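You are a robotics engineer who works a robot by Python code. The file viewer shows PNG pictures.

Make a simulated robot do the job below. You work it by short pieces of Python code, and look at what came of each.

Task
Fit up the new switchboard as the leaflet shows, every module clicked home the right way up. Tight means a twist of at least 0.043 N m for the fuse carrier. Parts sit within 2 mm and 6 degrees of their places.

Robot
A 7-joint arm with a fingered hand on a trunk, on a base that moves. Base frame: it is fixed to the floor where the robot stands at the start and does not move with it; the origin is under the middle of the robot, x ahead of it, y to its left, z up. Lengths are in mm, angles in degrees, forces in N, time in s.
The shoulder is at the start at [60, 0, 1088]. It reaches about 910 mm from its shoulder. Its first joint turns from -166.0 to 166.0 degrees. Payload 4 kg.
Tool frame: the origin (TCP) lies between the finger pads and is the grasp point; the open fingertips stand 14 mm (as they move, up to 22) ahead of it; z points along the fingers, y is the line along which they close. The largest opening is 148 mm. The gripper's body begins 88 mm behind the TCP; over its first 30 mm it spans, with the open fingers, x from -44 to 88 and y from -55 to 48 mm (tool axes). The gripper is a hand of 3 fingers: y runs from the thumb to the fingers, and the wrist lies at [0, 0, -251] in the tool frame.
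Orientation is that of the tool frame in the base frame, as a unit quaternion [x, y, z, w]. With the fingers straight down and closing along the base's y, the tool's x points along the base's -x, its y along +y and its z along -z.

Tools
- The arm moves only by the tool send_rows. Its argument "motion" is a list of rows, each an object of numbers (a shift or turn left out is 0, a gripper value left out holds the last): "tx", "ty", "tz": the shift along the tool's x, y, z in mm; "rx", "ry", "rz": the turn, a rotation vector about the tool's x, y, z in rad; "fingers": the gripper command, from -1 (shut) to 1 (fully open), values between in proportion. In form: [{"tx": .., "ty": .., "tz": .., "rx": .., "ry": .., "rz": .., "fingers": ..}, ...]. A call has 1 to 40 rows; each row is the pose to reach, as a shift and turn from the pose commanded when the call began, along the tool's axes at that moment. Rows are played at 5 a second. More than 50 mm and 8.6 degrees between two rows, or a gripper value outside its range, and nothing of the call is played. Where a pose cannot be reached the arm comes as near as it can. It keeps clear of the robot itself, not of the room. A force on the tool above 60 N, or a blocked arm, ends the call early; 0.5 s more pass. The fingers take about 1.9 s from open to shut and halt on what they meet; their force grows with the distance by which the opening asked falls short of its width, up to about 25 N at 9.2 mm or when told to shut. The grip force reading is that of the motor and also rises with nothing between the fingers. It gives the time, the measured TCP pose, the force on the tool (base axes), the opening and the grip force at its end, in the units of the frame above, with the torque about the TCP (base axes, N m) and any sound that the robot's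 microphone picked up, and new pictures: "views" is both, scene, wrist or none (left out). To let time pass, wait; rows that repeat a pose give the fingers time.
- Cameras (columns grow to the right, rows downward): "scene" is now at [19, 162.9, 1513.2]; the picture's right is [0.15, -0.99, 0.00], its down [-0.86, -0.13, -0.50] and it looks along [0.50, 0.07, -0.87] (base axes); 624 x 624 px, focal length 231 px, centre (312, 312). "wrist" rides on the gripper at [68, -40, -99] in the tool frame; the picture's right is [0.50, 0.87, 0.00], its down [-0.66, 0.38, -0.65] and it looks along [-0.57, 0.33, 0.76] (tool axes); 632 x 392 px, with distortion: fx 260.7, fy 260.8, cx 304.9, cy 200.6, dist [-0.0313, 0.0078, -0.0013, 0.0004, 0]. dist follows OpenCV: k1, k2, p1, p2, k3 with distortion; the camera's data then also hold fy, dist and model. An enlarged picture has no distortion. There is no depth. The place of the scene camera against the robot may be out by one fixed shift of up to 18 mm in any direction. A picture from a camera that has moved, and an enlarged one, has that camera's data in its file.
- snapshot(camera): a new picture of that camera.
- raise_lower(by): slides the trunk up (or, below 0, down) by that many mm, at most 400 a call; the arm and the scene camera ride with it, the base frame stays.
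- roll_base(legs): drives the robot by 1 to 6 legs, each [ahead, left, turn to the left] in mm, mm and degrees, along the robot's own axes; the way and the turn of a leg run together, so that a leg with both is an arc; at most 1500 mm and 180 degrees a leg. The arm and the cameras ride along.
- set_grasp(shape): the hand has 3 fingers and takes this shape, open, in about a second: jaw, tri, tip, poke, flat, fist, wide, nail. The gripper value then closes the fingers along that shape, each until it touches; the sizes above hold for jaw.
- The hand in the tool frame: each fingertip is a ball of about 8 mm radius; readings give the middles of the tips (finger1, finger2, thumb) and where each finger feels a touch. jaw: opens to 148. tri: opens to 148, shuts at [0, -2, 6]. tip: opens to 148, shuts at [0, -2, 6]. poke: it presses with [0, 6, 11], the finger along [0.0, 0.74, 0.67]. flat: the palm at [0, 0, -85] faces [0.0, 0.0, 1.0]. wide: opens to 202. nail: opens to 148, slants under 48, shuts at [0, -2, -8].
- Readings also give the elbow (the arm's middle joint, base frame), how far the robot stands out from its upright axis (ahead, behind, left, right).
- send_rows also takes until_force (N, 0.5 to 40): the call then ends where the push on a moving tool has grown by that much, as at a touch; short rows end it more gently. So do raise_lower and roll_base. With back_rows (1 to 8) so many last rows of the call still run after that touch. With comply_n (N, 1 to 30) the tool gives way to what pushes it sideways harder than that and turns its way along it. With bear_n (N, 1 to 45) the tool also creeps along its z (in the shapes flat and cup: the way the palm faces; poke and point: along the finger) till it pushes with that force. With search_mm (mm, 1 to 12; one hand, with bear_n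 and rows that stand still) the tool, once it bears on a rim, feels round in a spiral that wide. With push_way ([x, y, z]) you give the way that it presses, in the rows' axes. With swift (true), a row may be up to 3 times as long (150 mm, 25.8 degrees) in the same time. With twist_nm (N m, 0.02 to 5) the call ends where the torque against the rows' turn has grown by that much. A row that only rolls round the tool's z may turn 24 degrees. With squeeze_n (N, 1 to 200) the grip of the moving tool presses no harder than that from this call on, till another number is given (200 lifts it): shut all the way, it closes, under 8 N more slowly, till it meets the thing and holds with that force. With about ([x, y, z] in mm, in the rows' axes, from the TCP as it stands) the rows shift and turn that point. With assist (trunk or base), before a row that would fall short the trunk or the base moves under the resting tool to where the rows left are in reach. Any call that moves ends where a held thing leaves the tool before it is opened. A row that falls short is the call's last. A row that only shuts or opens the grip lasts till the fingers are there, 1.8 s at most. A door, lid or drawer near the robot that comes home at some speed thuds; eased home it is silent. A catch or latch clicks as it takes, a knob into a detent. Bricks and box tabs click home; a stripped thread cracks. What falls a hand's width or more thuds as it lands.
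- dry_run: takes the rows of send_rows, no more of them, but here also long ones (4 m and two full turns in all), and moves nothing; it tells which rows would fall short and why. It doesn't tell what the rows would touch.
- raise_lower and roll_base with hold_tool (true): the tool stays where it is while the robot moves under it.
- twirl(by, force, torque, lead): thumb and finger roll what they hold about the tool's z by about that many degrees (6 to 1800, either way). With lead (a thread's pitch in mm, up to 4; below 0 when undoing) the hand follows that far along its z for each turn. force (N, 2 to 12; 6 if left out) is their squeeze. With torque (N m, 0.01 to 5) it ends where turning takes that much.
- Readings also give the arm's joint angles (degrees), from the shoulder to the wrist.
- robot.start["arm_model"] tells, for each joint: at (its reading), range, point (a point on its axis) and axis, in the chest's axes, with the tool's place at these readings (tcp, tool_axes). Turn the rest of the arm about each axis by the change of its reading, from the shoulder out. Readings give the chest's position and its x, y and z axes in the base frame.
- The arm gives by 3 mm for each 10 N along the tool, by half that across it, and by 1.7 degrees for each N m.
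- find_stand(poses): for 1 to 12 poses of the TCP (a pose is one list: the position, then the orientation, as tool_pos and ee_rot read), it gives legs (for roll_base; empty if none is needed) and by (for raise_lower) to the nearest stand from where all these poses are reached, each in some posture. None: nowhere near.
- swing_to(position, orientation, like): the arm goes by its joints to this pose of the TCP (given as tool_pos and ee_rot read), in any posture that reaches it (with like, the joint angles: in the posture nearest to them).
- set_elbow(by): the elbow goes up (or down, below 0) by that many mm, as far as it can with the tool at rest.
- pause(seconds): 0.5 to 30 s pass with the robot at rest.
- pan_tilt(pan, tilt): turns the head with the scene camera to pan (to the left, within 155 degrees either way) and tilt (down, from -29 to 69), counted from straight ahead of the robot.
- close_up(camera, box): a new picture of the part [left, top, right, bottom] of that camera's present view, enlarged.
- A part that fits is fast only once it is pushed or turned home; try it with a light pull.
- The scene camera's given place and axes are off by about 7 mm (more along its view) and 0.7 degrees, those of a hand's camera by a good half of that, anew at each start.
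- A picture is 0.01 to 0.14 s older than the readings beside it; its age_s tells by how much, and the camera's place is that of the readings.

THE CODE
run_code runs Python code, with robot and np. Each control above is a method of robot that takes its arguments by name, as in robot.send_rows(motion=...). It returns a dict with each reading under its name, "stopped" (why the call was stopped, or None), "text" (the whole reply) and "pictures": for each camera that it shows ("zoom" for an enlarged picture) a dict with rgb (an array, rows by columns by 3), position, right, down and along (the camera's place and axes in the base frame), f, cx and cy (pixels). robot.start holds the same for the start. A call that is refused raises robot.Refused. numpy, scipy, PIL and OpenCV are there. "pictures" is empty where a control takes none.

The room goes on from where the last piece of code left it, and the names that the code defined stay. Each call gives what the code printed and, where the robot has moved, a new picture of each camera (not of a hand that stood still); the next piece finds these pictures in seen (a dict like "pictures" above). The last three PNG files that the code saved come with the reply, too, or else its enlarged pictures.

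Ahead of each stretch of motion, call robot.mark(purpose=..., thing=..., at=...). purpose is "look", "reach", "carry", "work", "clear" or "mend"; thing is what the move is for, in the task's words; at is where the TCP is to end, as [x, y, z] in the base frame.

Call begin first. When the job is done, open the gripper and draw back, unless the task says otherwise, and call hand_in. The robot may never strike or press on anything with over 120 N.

Request:
begin()

```text
The code runs in /workdir/runs/start0.
t: 0.0
tool_pos: [309.3, -161.9, 1129.5]
ee_rot: [0.0, 1.0, 0.0, 0.0]
contact_force: [-1.0, -0.4, -0.2]
moment: [-0.01, -0.02, -0.01]
grip_width: 148.3
finger_force: 0.0
shape: jaw
fingertips: [[70.6, 40.8, 6.0], [-70.5, 41.2, 6.0], [0.0, -81.8, 5.7]]
joint angles: [12.0, -11.1, -17.9, 114.9, -3.5, 75.7, -118.7]
elbow: [26.6, -3.5, 1425.9]
trunk travel left (down, up): [-523.0, 67.0]
robot x, y, heading: [0.3, 0.3, 0.0]
stands out: [392.0, 285.0, 338.0, 261.0]
chest position: [-0.1, 0.6, 1088.0]
chest axes: [[1.0, 0.0, 0.0], [0.0, 1.0, 0.0], [0.0, 0.0, 1.0]]
head pan, tilt: [8.6, 59.9]
at 0 s; pictures: scene, wrist
```

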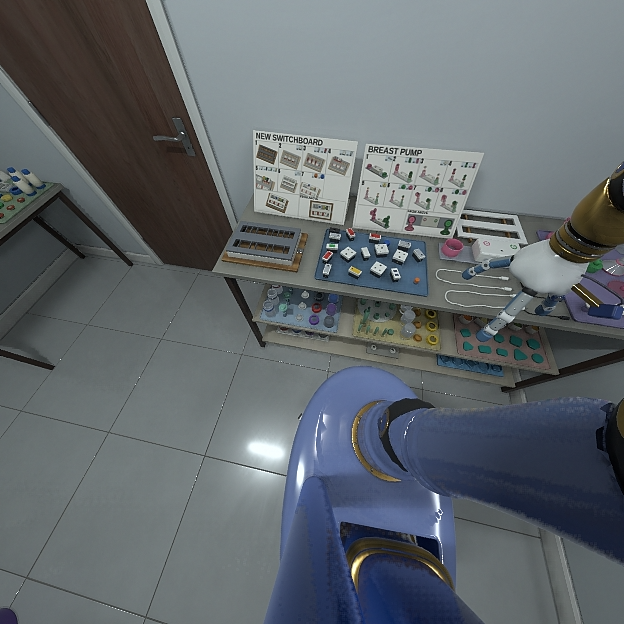

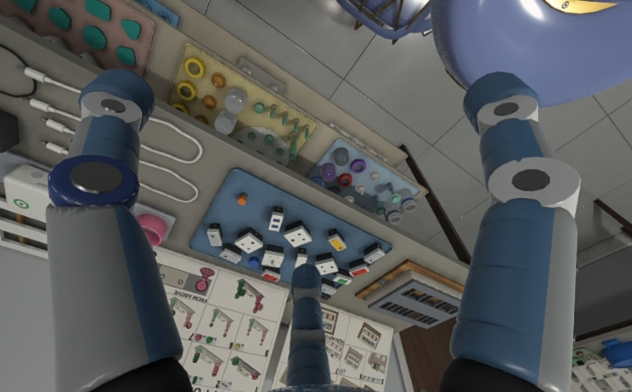

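```python
from PIL import Image
import json
def sv(p,name,scale=1):
    im=Image.fromarray(p['rgb'])
    if scale!=1: im=im.resize((int(im.width*scale),int(im.height*scale)),Image.LANCZOS)
    im.save(name)
r=robot.close_up(camera='scene',box=[248,125,362,230])
print(r['text']); print(r['pictures'].keys()); z1=r['pictures']['zoom']; print({k:v for k,v in z1.items() if k!='rgb'}, z1['rgb'].shape)
sv(z1,'leaf.png')
r=robot.close_up(camera='scene',box=[312,205,432,305]); z2=r['pictures']['zoom']; sv(z2,'mat.png')
r=robot.close_up(camera='scene',box=[212,195,316,295]); z3=r['pictures']['zoom']; sv(z3,'board.png')
print(robot.start.keys()); print(robot.start['arm_model'])
```

```text
5.47 times; it has an f, cx and cy of its own
dict_keys(['zoom'])
{'position': array([  19. ,  162.9, 1513.2]), 'right': array([ 0.1493, -0.9888,  0.    ]), 'down': array([-0.8556, -0.1292, -0.5013]), 'along': array([ 0.4957,  0.0748, -0.8653]), 'f': 1263.7, 'cx': 350.3, 'cy': 1048.2, 'age_s': 0.036} (624, 624, 3)
dict_keys(['stopped', 'text', 't', 'tool_pos', 'ee_rot', 'contact_force', 'moment', 'grip_width', 'finger_force', 'shape', 'fingertips', 'joint angles', 'elbow', 'trunk travel left (down, up)', 'robot x, y, heading', 'stands out', 'chest position', 'chest axes', 'head pan, tilt', 'pictures', 'arm_model'])
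{'at': [11.97, -11.11, -17.92, 114.89, -3.51, 75.73, -118.71], 'range': [[-164.0, 164.0], [-84.0, 118.0], [-147.0, 147.0], [2.0, 147.0], [-164.0, 164.0], [-115.0, 115.0], [-172.0, 172.0]], 'point': [[60.0, 0.0, -161.7], [60.0, 0.0, 0.2], [41.0, 4.0, 99.3], [27.6, -4.7, 337.2], [122.3, -59.1, 347.0], [309.3, -161.5, 292.7], [309.3, -161.5, 222.7]], 'axis': [[0.0, 0.0, -1.0], [0.2073, 0.9783, 0.0], [-0.1886, 0.0399, 0.9813], [0.4927, 0.8682, 0.0593], [0.85, -0.4655, -0.2466], [0.4803, 0.8771, 0.0], [-0.0001, 0.0, -1.0]], 'slides': [False, False, False, False, False, False, False], 'tcp': [309.2, -161.5, 42.1], 'tool_axes': [[-1.0, 0.0, 0.0001], [0.0, 1.0, 0.0], [-0.0001, 0.0, -1.0]]}
at 0 s; pictures: leaf.png, mat.png, board.png
```

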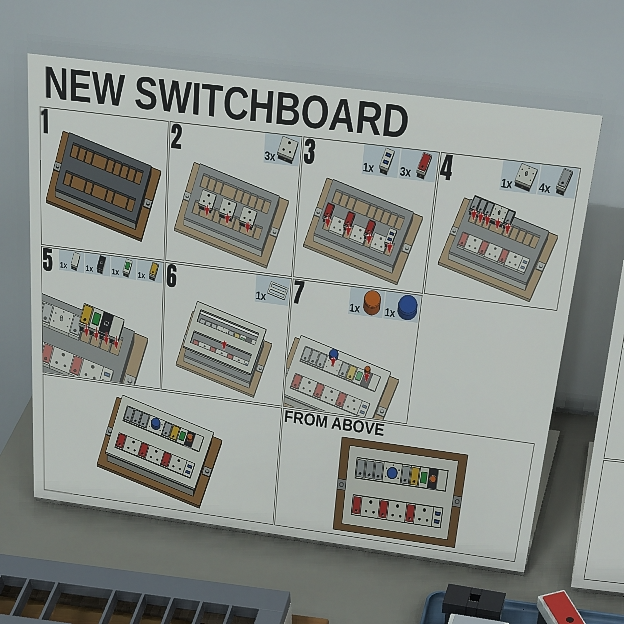

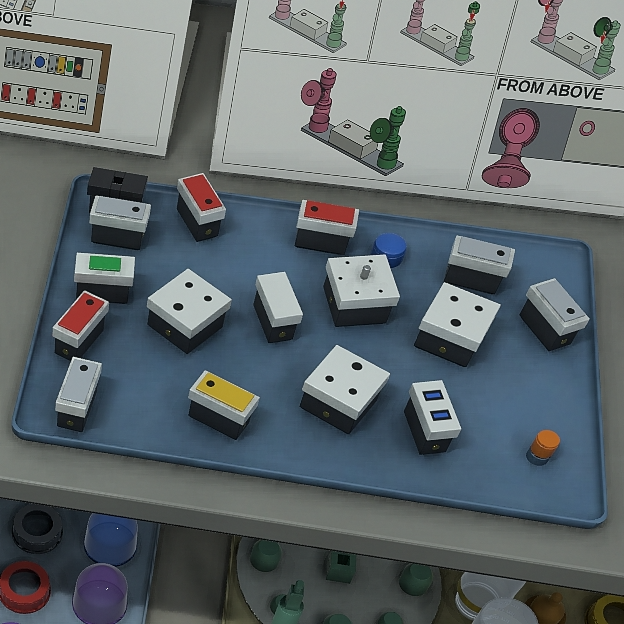

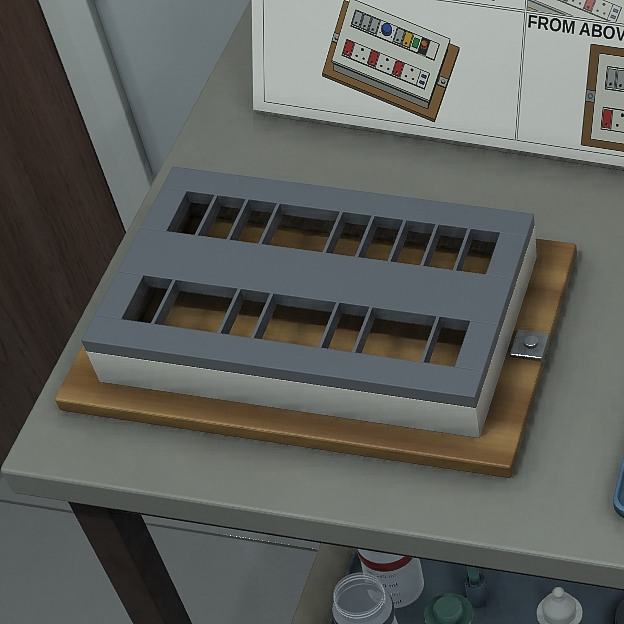

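```python
def zoom(box,name,cam='scene',scale=1):
    r=robot.close_up(camera=cam,box=box); z=r['pictures']['zoom']; sv(z,name,scale); return z
za=zoom([250,140,310,200],'a.png',scale=1.6)
zb=zoom([298,143,358,203],'b.png',scale=1.6)
zc=zoom([445,190,545,290],'c.png',scale=1.4)
```

```text
at 0 s; pictures: a.png, b.png, c.png
```

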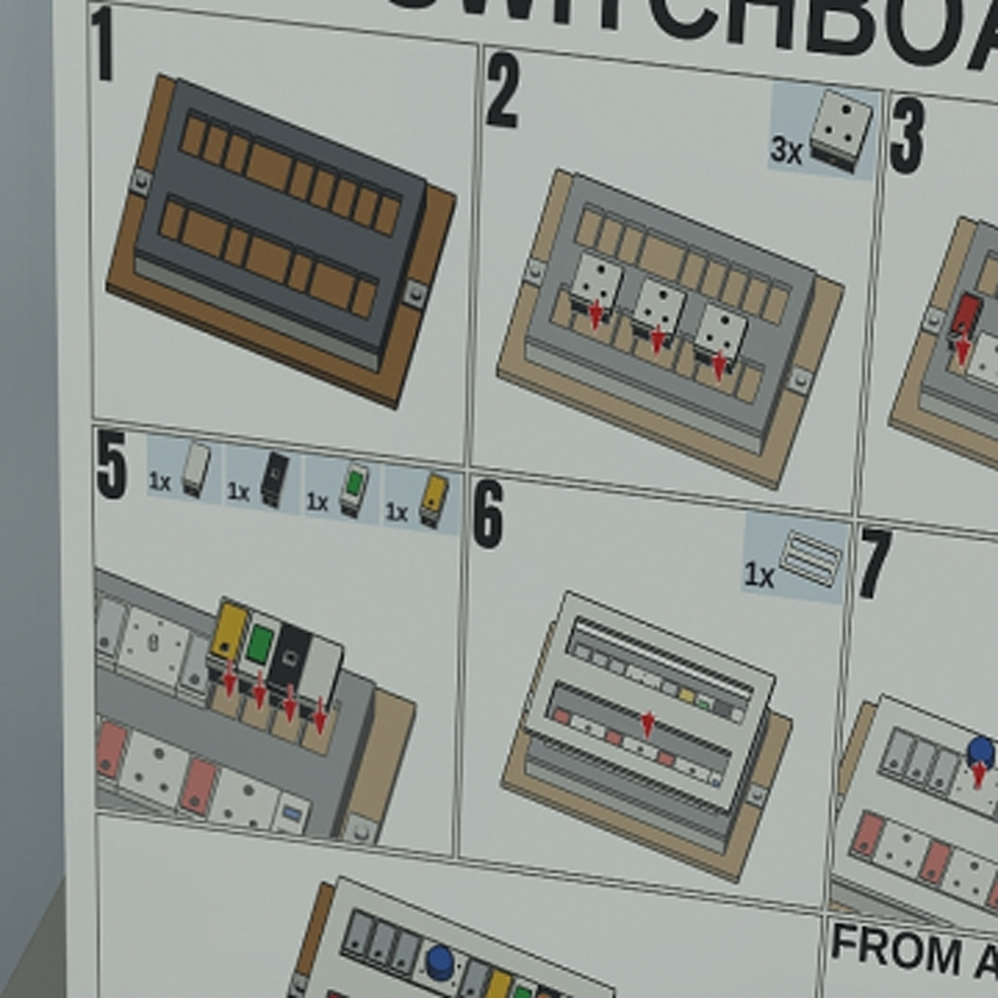

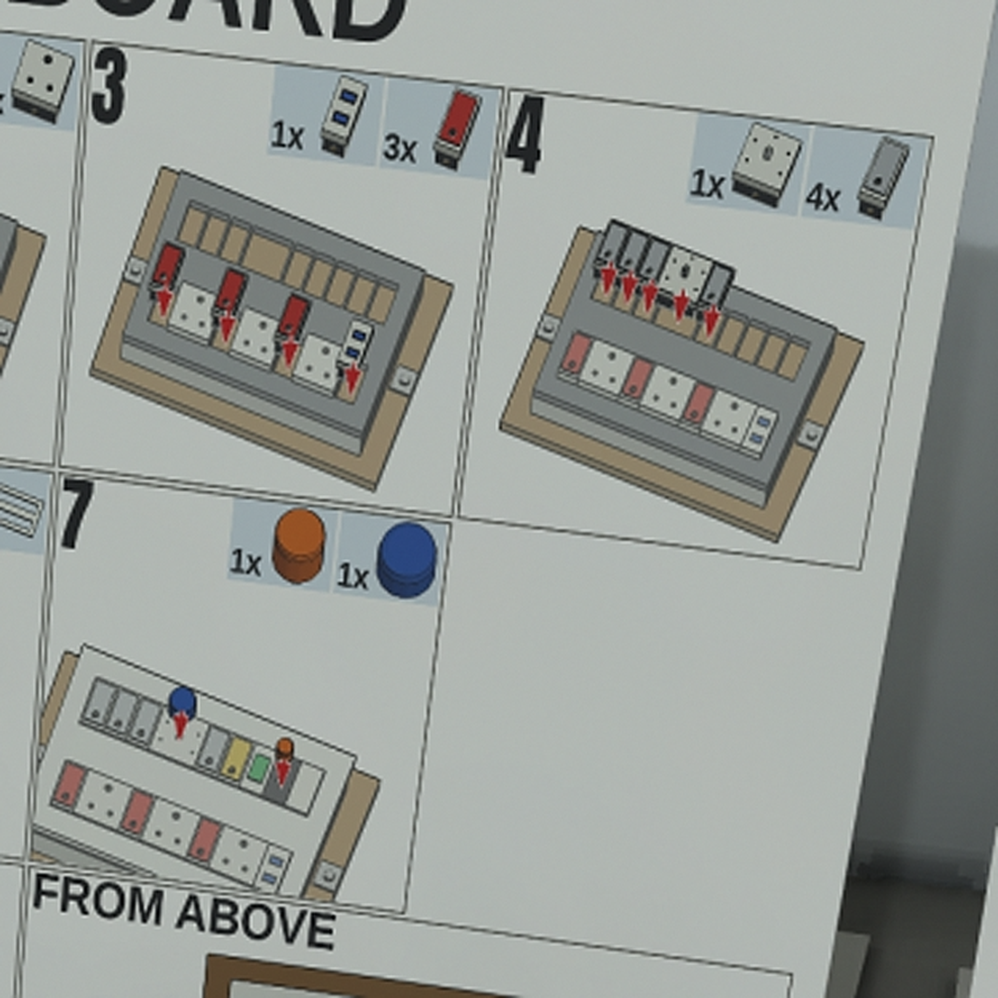

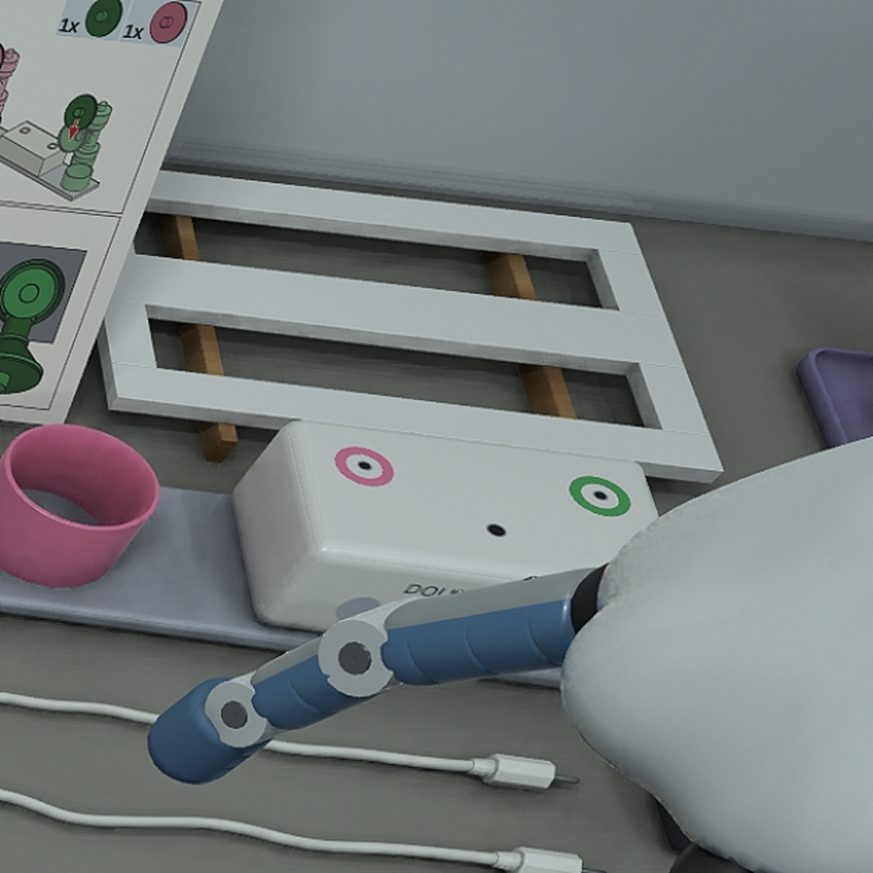

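```python
zd=zoom([305,190,345,230],'a.png',scale=1.6)
w1=zoom([185,160,395,300],'b.png',cam='wrist',scale=1.6)
w2=zoom([345,245,475,335],'c.png',cam='wrist',scale=1.6)
print({k:v for k,v in w1.items() if k!='rgb'}, w1['rgb'].shape,w2['rgb'].shape)
print({k:v for k,v in robot.start['pictures']['wrist'].items() if k!='rgb'})
```

```text
{'position': array([ 241.2, -200. , 1230.1]), 'right': array([-4.989e-01,  8.666e-01, -7.000e-04]), 'down': array([0.6563, 0.3784, 0.6528]), 'along': array([ 0.566 ,  0.3252, -0.7575]), 'f': 717.6, 'cx': 358.0, 'cy': 112.2, 'age_s': 0.045} (389, 632, 3) (389, 632, 3)
{'position': array([ 241.2, -200. , 1230.1]), 'right': array([-4.989e-01,  8.666e-01, -7.000e-04]), 'down': array([0.6563, 0.3784, 0.6528]), 'along': array([ 0.566 ,  0.3252, -0.7575]), 'f': 260.7, 'cx': 304.9, 'cy': 200.6, 'fy': 260.8, 'dist': array([-0.0313,  0.0078, -0.0013,  0.0004,  0.    ]), 'model': 'radial', 'age_s': 0.045}
at 0 s; pictures: a.png, b.png, c.png
```

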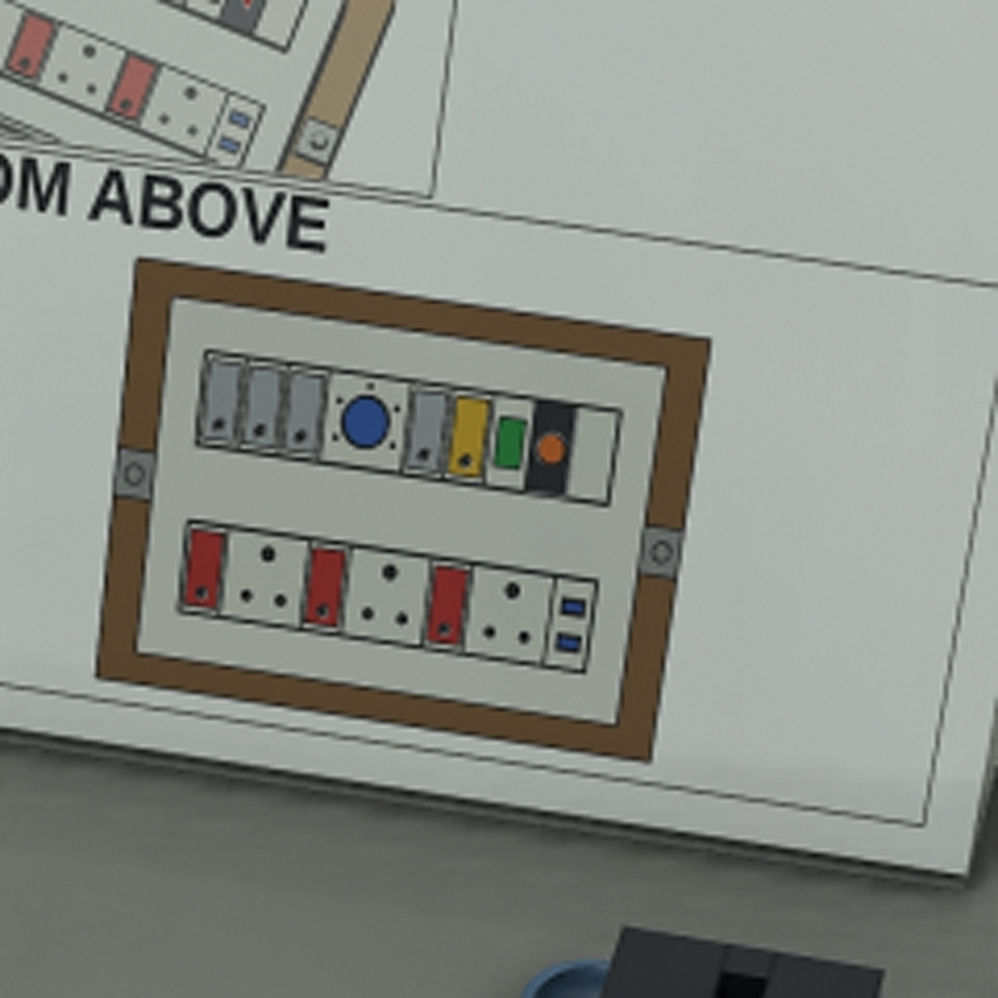

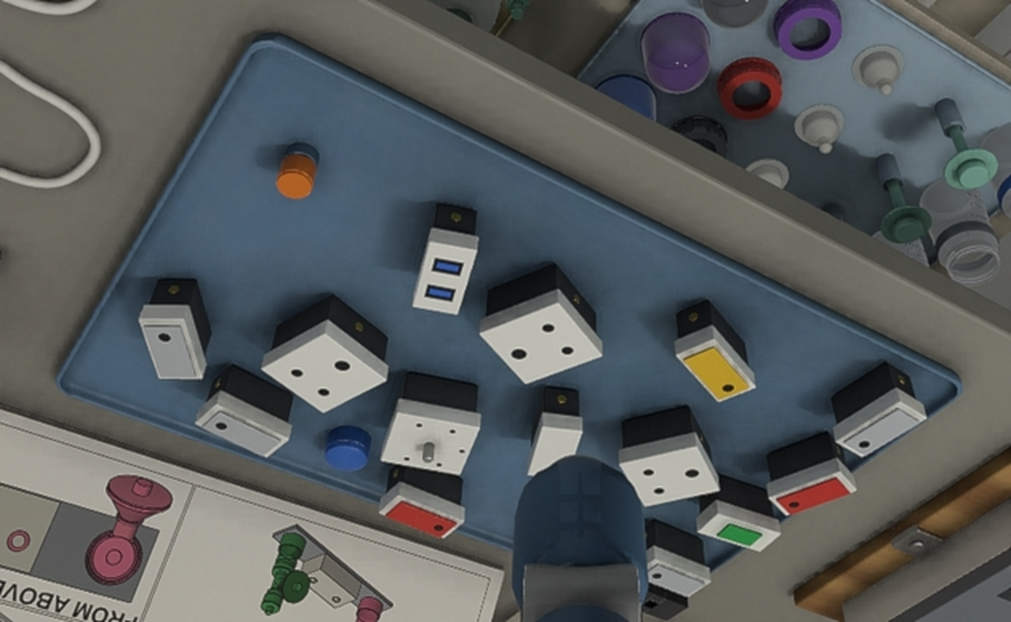

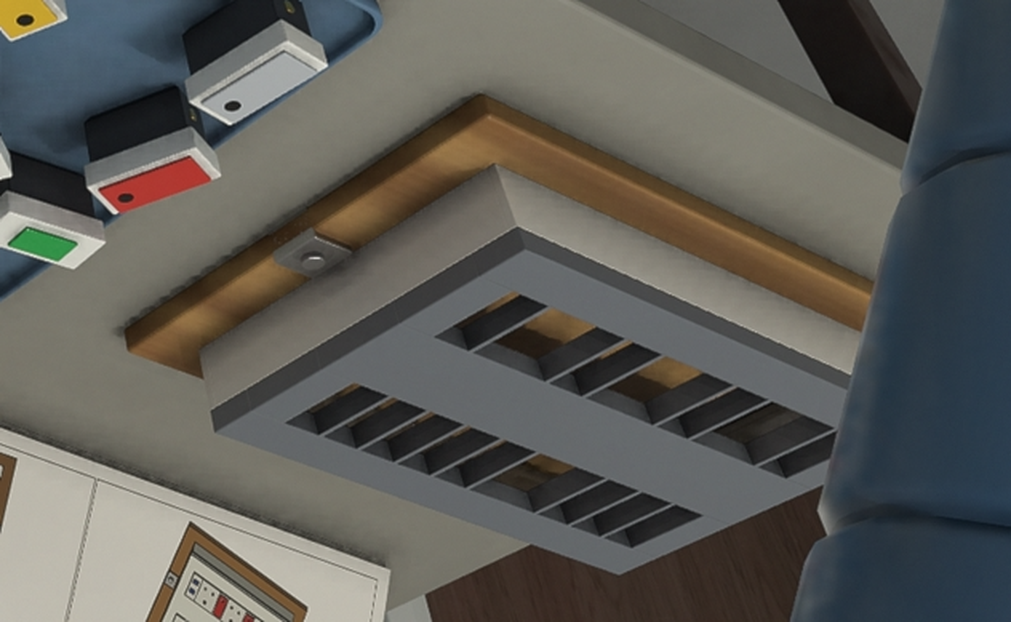

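```python
import cv2
def ray(p,u,v,s=1.0):
    u=(u+0.5)/s-0.5 if s!=1 else u; v=(v+0.5)/s-0.5 if s!=1 else v
    if 'dist' in p:
        K=np.array([[p['f'],0,p['cx']],[0,p['fy'],p['cy']],[0,0,1.]])
        x,y=cv2.undistortPoints(np.array([[[u,v]]],float),K,np.array(p['dist'],float))[0,0]
    else: x,y=(u-p['cx'])/p['f'],(v-p['cy'])/p['f']
    d=np.array(p['along'])+x*np.array(p['right'])+y*np.array(p['down'])
    return np.array(p['position'],float),d/np.linalg.norm(d)
def onz(p,u,v,z,s=1.0):
    o,d=ray(p,u,v,s); return o+d*(z-o[2])/d[2]
def tri(*rays):
    A=np.zeros((3,3));b=np.zeros(3)
    for o,d in rays:
        M=np.eye(3)-np.outer(d,d);A+=M;b+=M@o
    X=np.linalg.solve(A,b)
    return X,[float(np.linalg.norm((np.eye(3)-np.outer(d,d))@(X-o))) for o,d in rays]
def proj(p,X):
    X=np.atleast_2d(np.array(X,float))-np.array(p['position'])
    c=np.stack([X@np.array(p['right']),X@np.array(p['down']),X@np.array(p['along'])],1)
    if 'dist' in p:
        K=np.array([[p['f'],0,p['cx']],[0,p['fy'],p['cy']],[0,0,1.]])
        return cv2.projectPoints(c,np.zeros(3),np.zeros(3),K,np.array(p['dist'],float))[0][:,0]
    return np.stack([p['cx']+p['f']*c[:,0]/c[:,2],p['cy']+p['f']*c[:,1]/c[:,2]],1)
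np.set_printoptions(precision=1,suppress=True,linewidth=150)
for n,a,b in [('orange',(546,440),(295,181)),('ydot',(210,383),(728,388)),('sC',(357,366),(519,354)),('sR',(456,322),(342,366)),('sL',(178,306),(692,473)),('gR',(569,311),(164,338)),('red',(313,209),(439,528)),('mat',(604,520),(268,38))]:
    print(n,*tri(ray(z2,*a),ray(w1,*b,1.6)))
for n,a,b in [('nr',(478,396),(523,250)),('fr',(535,213),(214,432)),('fl',(171,168),(620,575)),('wood',(513,468),(490,113)),('screw',(531,341),(312,260))]:
    print(n,*tri(ray(z3,*a),ray(w2,*b,1.6)))
```

```text
orange [ 598.8 -140.   837.7] [0.8020526605254, 0.802052660525322]
ydot [603.   99.7 854.6] [0.8155200149294397, 0.8155200149294227]
sC [635.7  -4.2 852.7] [0.33642722974968464, 0.33642722974973943]
sR [690.4 -76.7 851.4] [0.008569304302245874, 0.008569304302231958]
sL [677.1 127.6 851.2] [0.8760565296225737, 0.8760565296227328]
gR [ 715.7 -160.9  850.2] [0.23988911584318418, 0.23988911584309563]
red [798.   29.6 850.4] [1.1068137539078016, 1.106813753907709]
mat [ 538.3 -176.9  830.8] [2.267136704789624, 2.2671367047894924]
nr [607.2 328.2 866.7] [2.3296129997391803, 2.329612999739299]
fr [780.6 322.5 863.3] [2.156698330601104, 2.156698330600943]
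fl [795.7 586.9 859.8] [4.549458643129842, 4.549458643129883]
wood [584.1 304.  828.9] [1.9111981947408712, 1.9111981947408856]
screw [693.9 311.5 830.2] [2.022615380541635, 2.0226153805417706]
at 0 s; pictures: none, as the robot has not moved
```

```python
S0=robot.start['pictures']['scene']; W0=robot.start['pictures']['wrist']
for n,uv,z in [('tab FL',(213,270),815),('tab front R',(600,333),815),('tab BL',(262,190),815),('tab back R',(560,218),815),('leg FL floor',(263,346),0),('leg FR floor',(505,390),0),('base tip',(360,366),100),('base tip',(360,366),200),('base tip',(360,366),300),('base L',(283,490),200),('base R',(455,520),200),('wall',(135,263),0),('wall right',(545,520),0),('wall right',(560,620),0)]:
    print(n,z,onz(S0,*uv,z))
for n,uv in [('cover FL',(108,398)),('cover FR',(722,468)),('cover BR',(632,223))]:
    print(n,onz(zc,*uv,840,1.4))
zoom([225,265,415,455],'a.png',scale=1.4)
zoom([430,0,632,140],'b.png',cam='wrist',scale=1.4)
sv(S0,'c.png',1.6)
```

```text
tab FL 815 [548.7 633.9 815. ]
tab front R 815 [ 482.  -734.1  815. ]
tab BL 815 [1083.5  578.2  815. ]
tab back R 815 [1079.5 -824.   815. ]
leg FL floor 0 [563.7 590.9   0. ]
leg FR floor 0 [  503.8 -1000.3     0. ]
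base tip 100 [488.8 -68.6 100. ]
base tip 200 [455.6 -52.2 200. ]
base tip 300 [422.3 -35.9 300. ]
base L 200 [-172.6  267.2  200. ]
base R 200 [-163.1 -489.2  200. ]
wall 0 [1141.2 1878.     0. ]
wall right 0 [ -123.9 -1031.4     0. ]
wall right 0 [-459.7 -981.     0. ]
cover FL [ 859.5 -323.1  840. ]
cover FR [ 853.9 -598.3  840. ]
cover BR [1031.3 -607.6  840. ]
at 0 s; pictures: a.png, b.png, c.png
```

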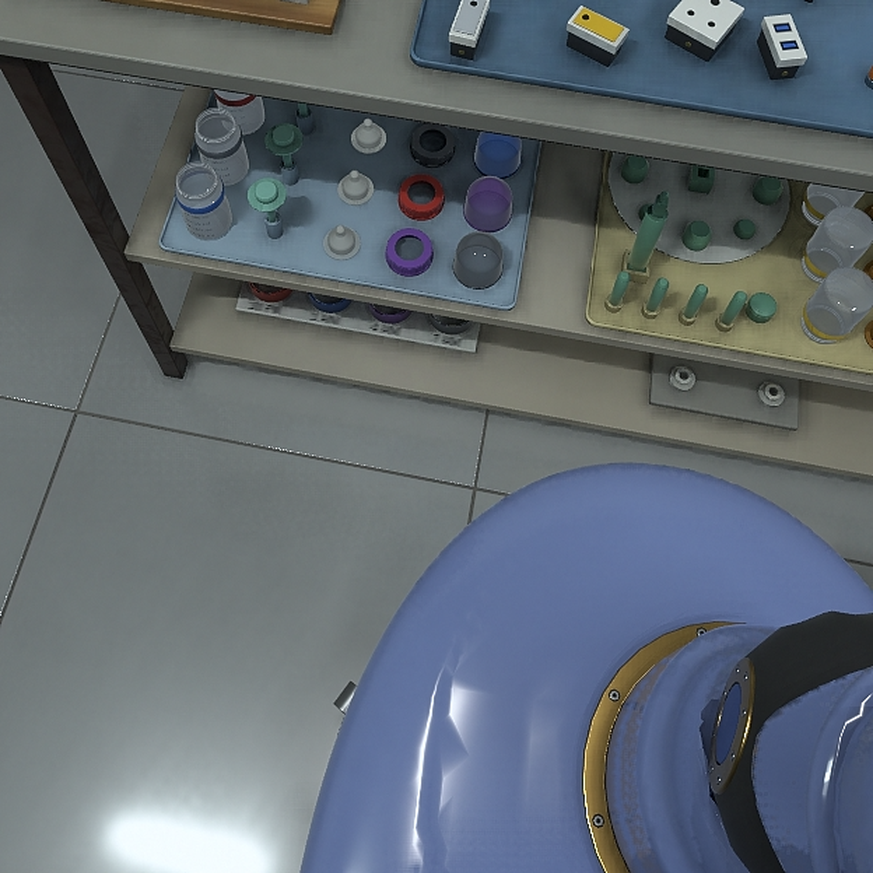

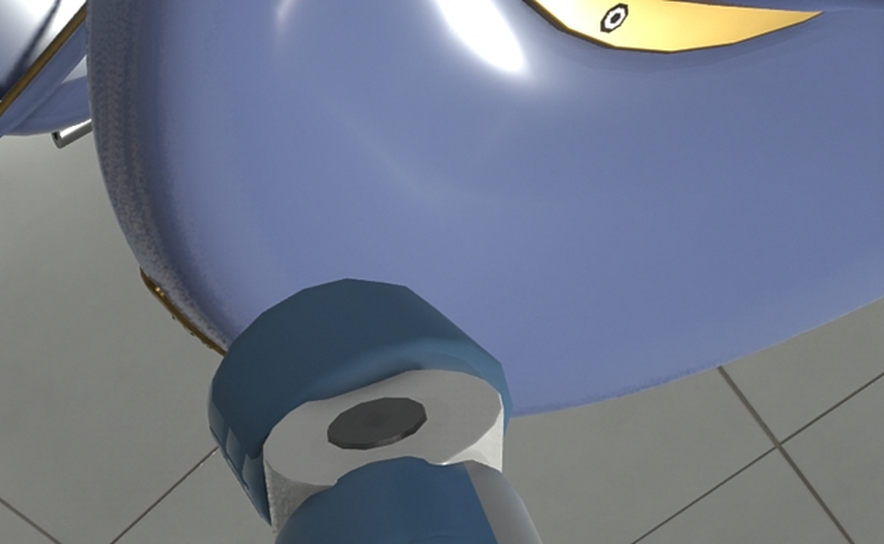

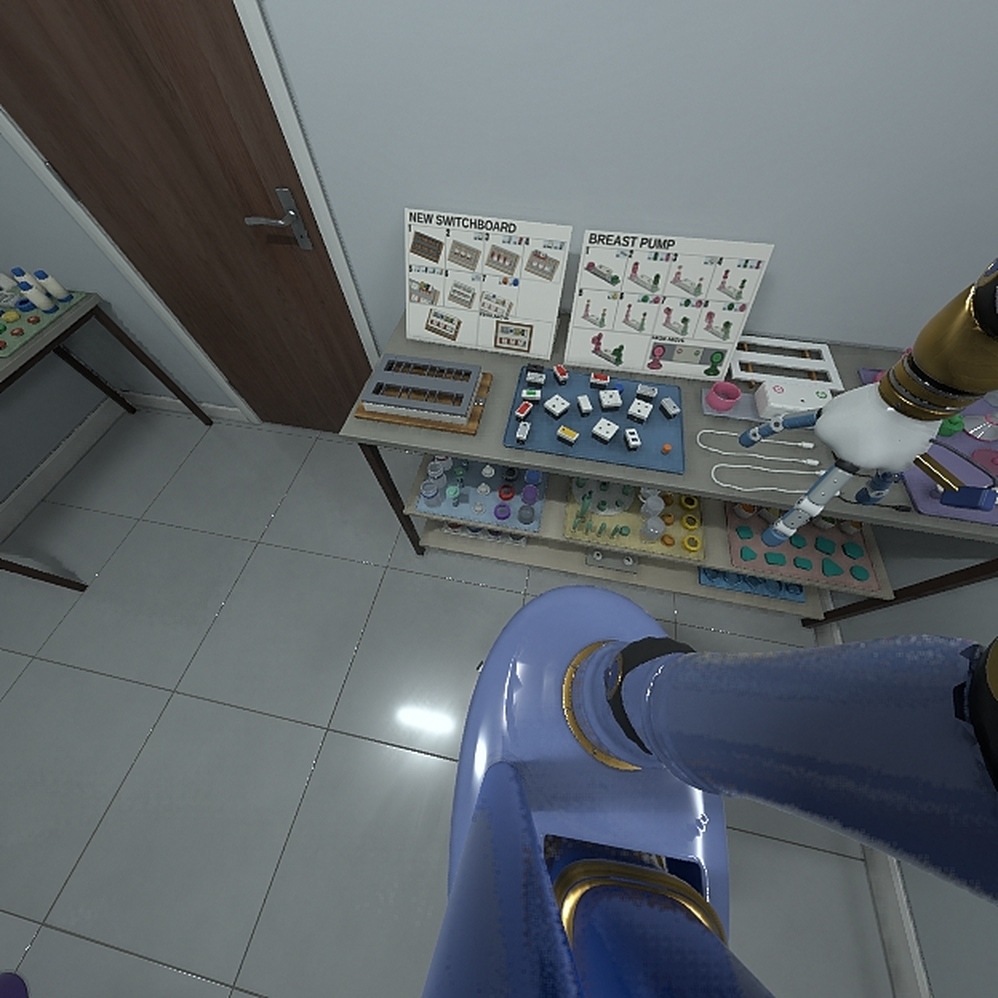

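```python
wb=zoom([300,0,500,125],'a.png',cam='wrist',scale=1.4)
from scipy.spatial.transform import Rotation as Rot
def Rdown(yaw):
    # tool y (thumb -> fingers) points along base direction 'yaw' (deg)
    a=np.radians(yaw); y=np.array([np.cos(a),np.sin(a),0]); z=np.array([0,0,-1.]); return np.stack([np.cross(y,z),y,z],1)
def Q(R): return Rot.from_matrix(R).as_quat().tolist()
poses=[[760,570,900]+Q(Rdown(0)),[690,-80,860]+Q(Rdown(0)),[715,-160,860]+Q(Rdown(0)),[810,30,860]+Q(Rdown(0)),[830,200,860]+Q(Rdown(0))]
for ps in [poses,poses[:2],poses[:1],poses[1:],[[940,-460,850]+Q(Rdown(0))]]:
    r=robot.find_stand(poses=ps); print(r['text'])
for z in (0,100,200): print(z,onz(W0,385,42,z),onz(W0,340,5,z),onz(W0,430,20,z))
```

```text
legs: [[225.0, 225.0, 0.0]]
by: 0.0
legs: [[225.0, 300.0, 0.0]]
by: 0.0
legs: [[225.0, 375.0, 0.0]]
by: 0.0
legs: [[225.0, 75.0, 0.0]]
by: 0.0
legs: None
by: None
0 [249.5 184.1  -0. ] [240.6 -47.1   0. ] [100.9 286.9   0. ]
100 [248.8 152.9 100. ] [240.7 -59.5 100. ] [112.3 247.4 100. ]
200 [248.2 121.6 200. ] [240.7 -71.9 200. ] [123.7 207.8 200. ]
at 0 s; pictures: scene, wrist, a.png
```

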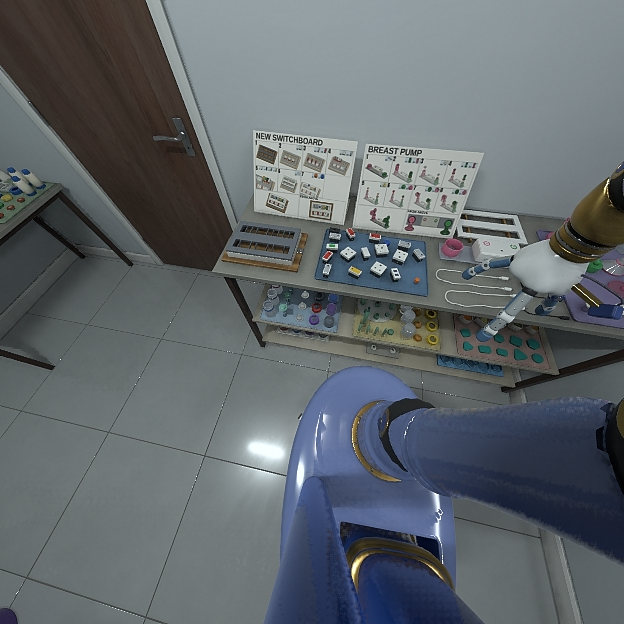

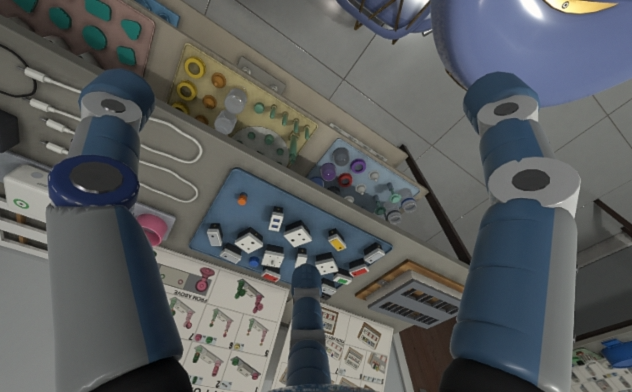

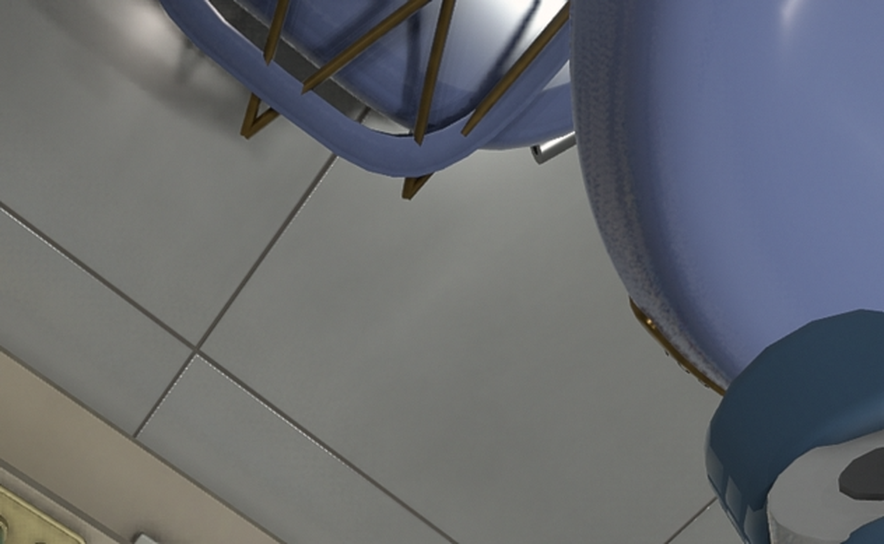

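```python
robot.mark(purpose='reach',thing='switchboard modules',at=[524,63,1130])
r=robot.roll_base(legs=[[215,225,0]]); print(r['text']); last=r
S1=r['pictures']['scene']
```

```text
t: 2.3
tool_pos: [524.4, 67.1, 1130.6]
ee_rot: [-0.004, 1.0, 0.0, 0.0]
contact_force: [-0.5, -0.7, 0.2]
moment: [-0.02, -0.01, -0.02]
grip_width: 148.3
finger_force: 0.0
shape: jaw
fingertips: [[70.6, 40.8, 6.0], [-70.5, 41.2, 6.0], [0.0, -81.8, 5.7]]
joint angles: [12.0, -11.1, -17.9, 114.9, -3.5, 75.7, -118.7]
elbow: [240.3, 221.5, 1424.8]
trunk travel left (down, up): [-523.0, 67.0]
robot x, y, heading: [216.2, 223.7, 0.5]
stands out: [392.0, 292.0, 338.0, 271.0]
chest position: [213.9, 226.3, 1086.8]
chest axes: [[1.0, 0.0093, -0.0002], [-0.0093, 1.0, -0.0002], [0.0002, 0.0002, 1.0]]
head pan, tilt: [8.6, 59.9]
at 2 s; pictures: scene, wrist
```

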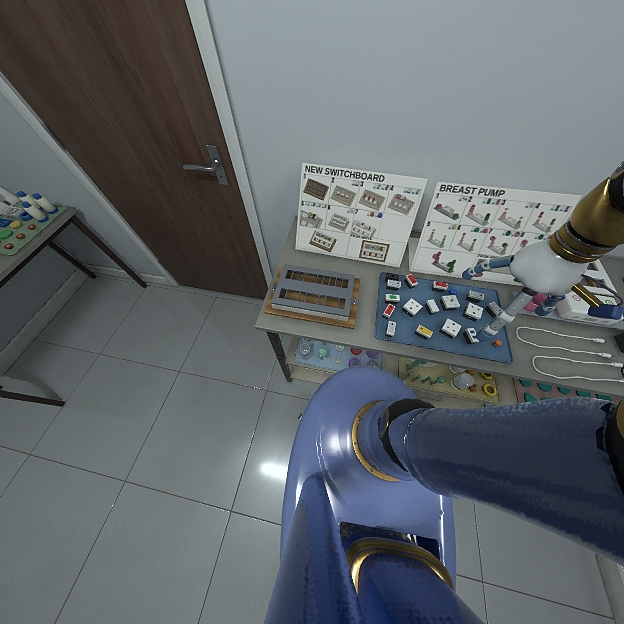

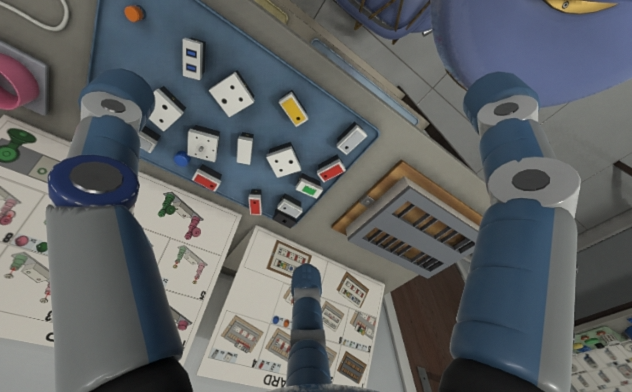

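```python
def rot180(name):
    Image.open(name).rotate(180).save(name)
zoom([355,236,395,268],'a.png',scale=1.7)
zoom([298,196,350,240],'b.png',scale=1.7)
zoom([360,180,424,224],'c.png',scale=1.7)
```

```text
at 2 s; pictures: a.png, b.png, c.png
```

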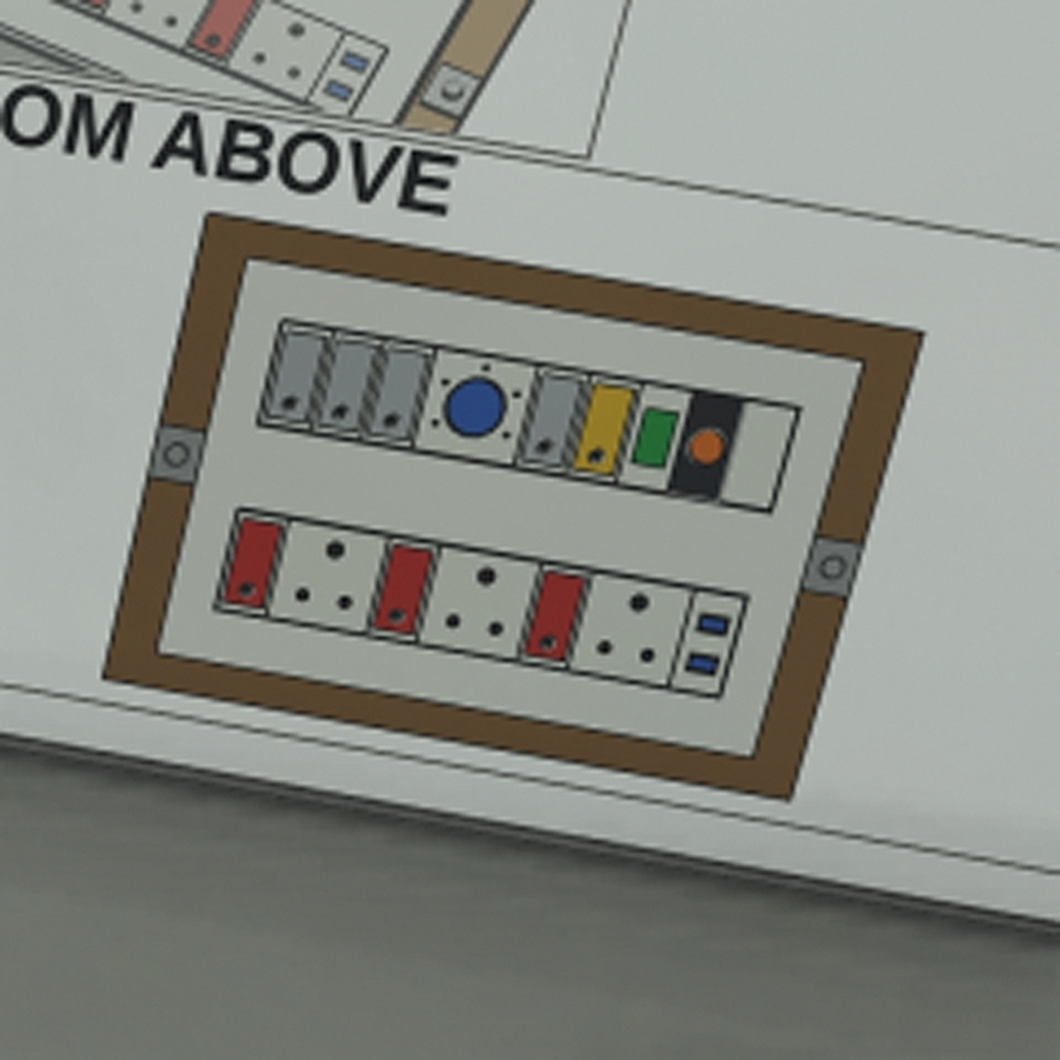

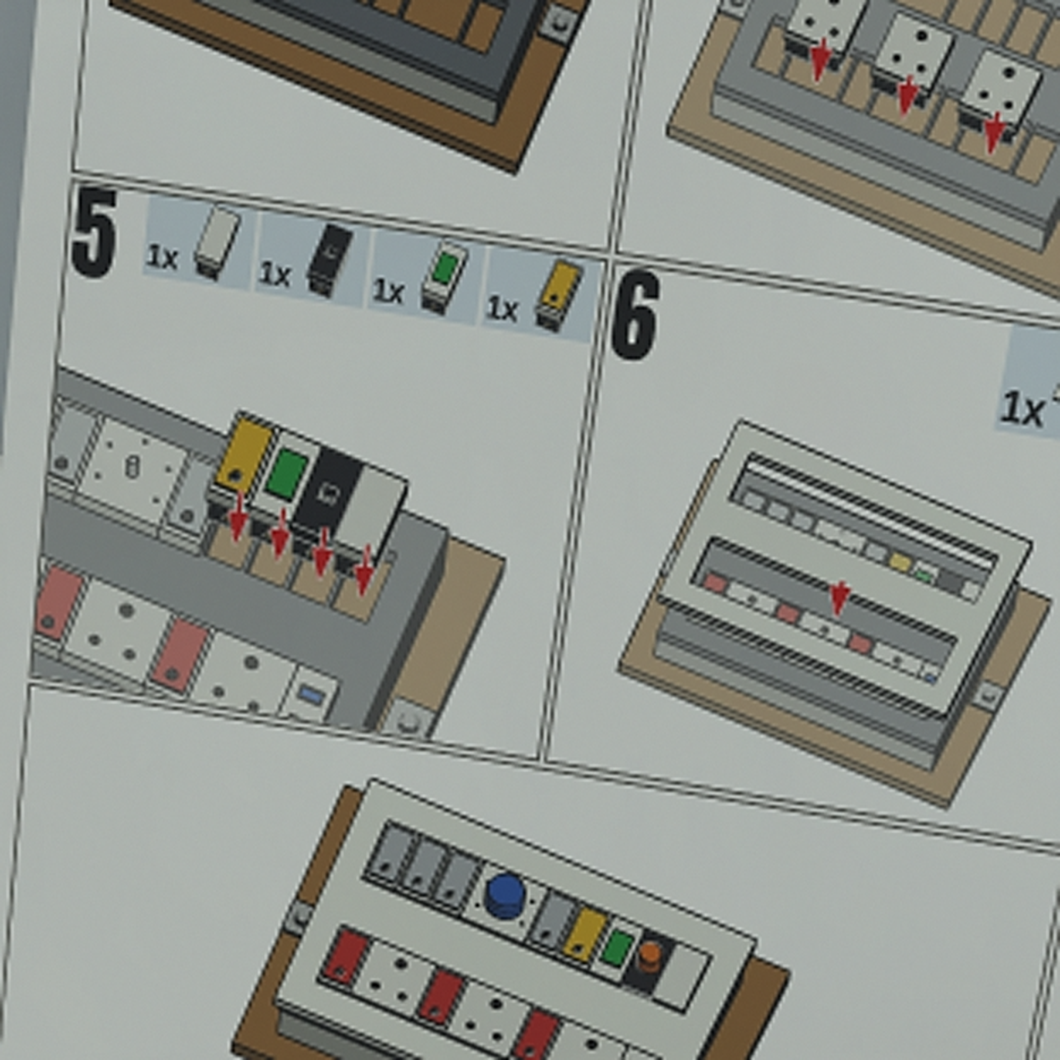

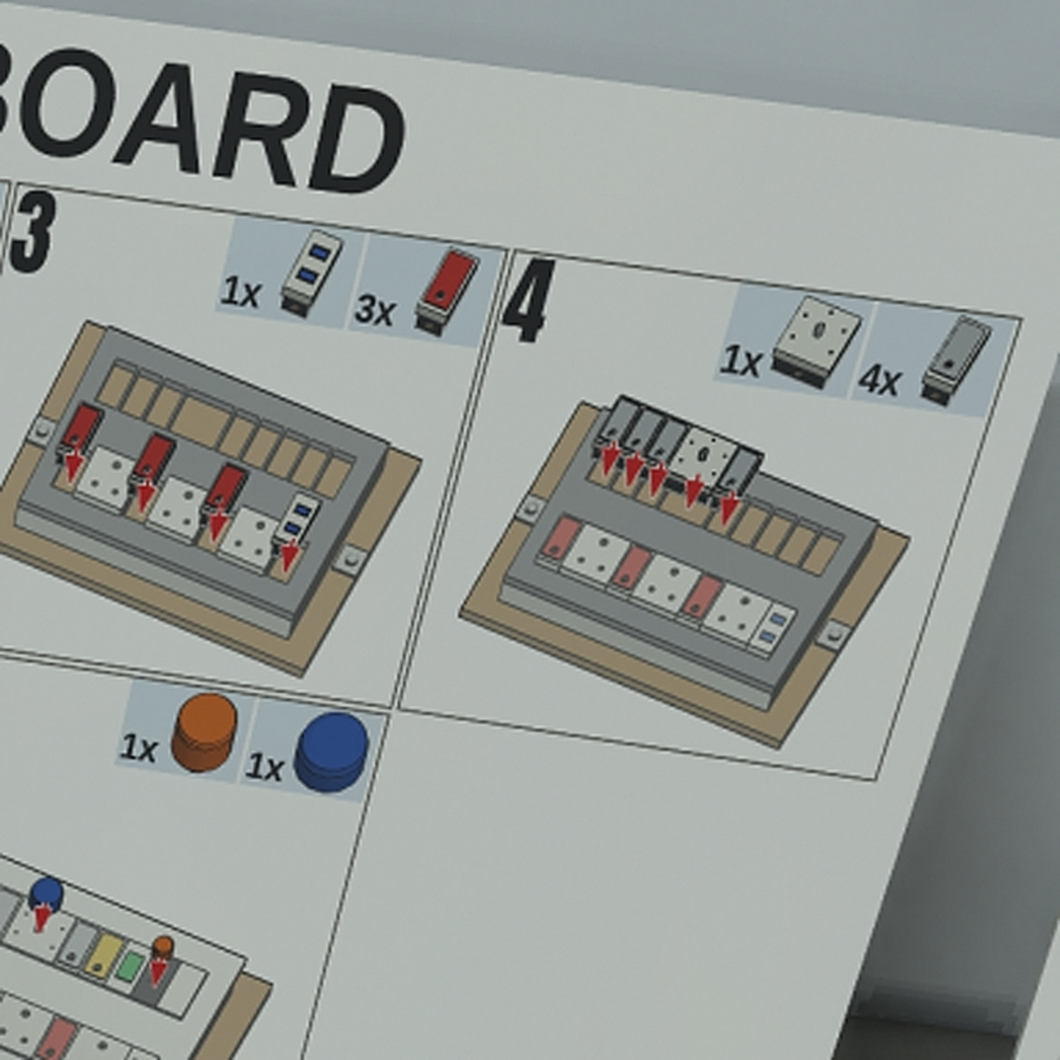

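```python
wA=zoom([145,25,265,125],'a.png',cam='wrist',scale=2)
wB=zoom([165,115,305,225],'b.png',cam='wrist',scale=2)
wC=zoom([255,85,385,235],'c.png',cam='wrist',scale=2)
```

```text
at 2 s; pictures: a.png, b.png, c.png
```

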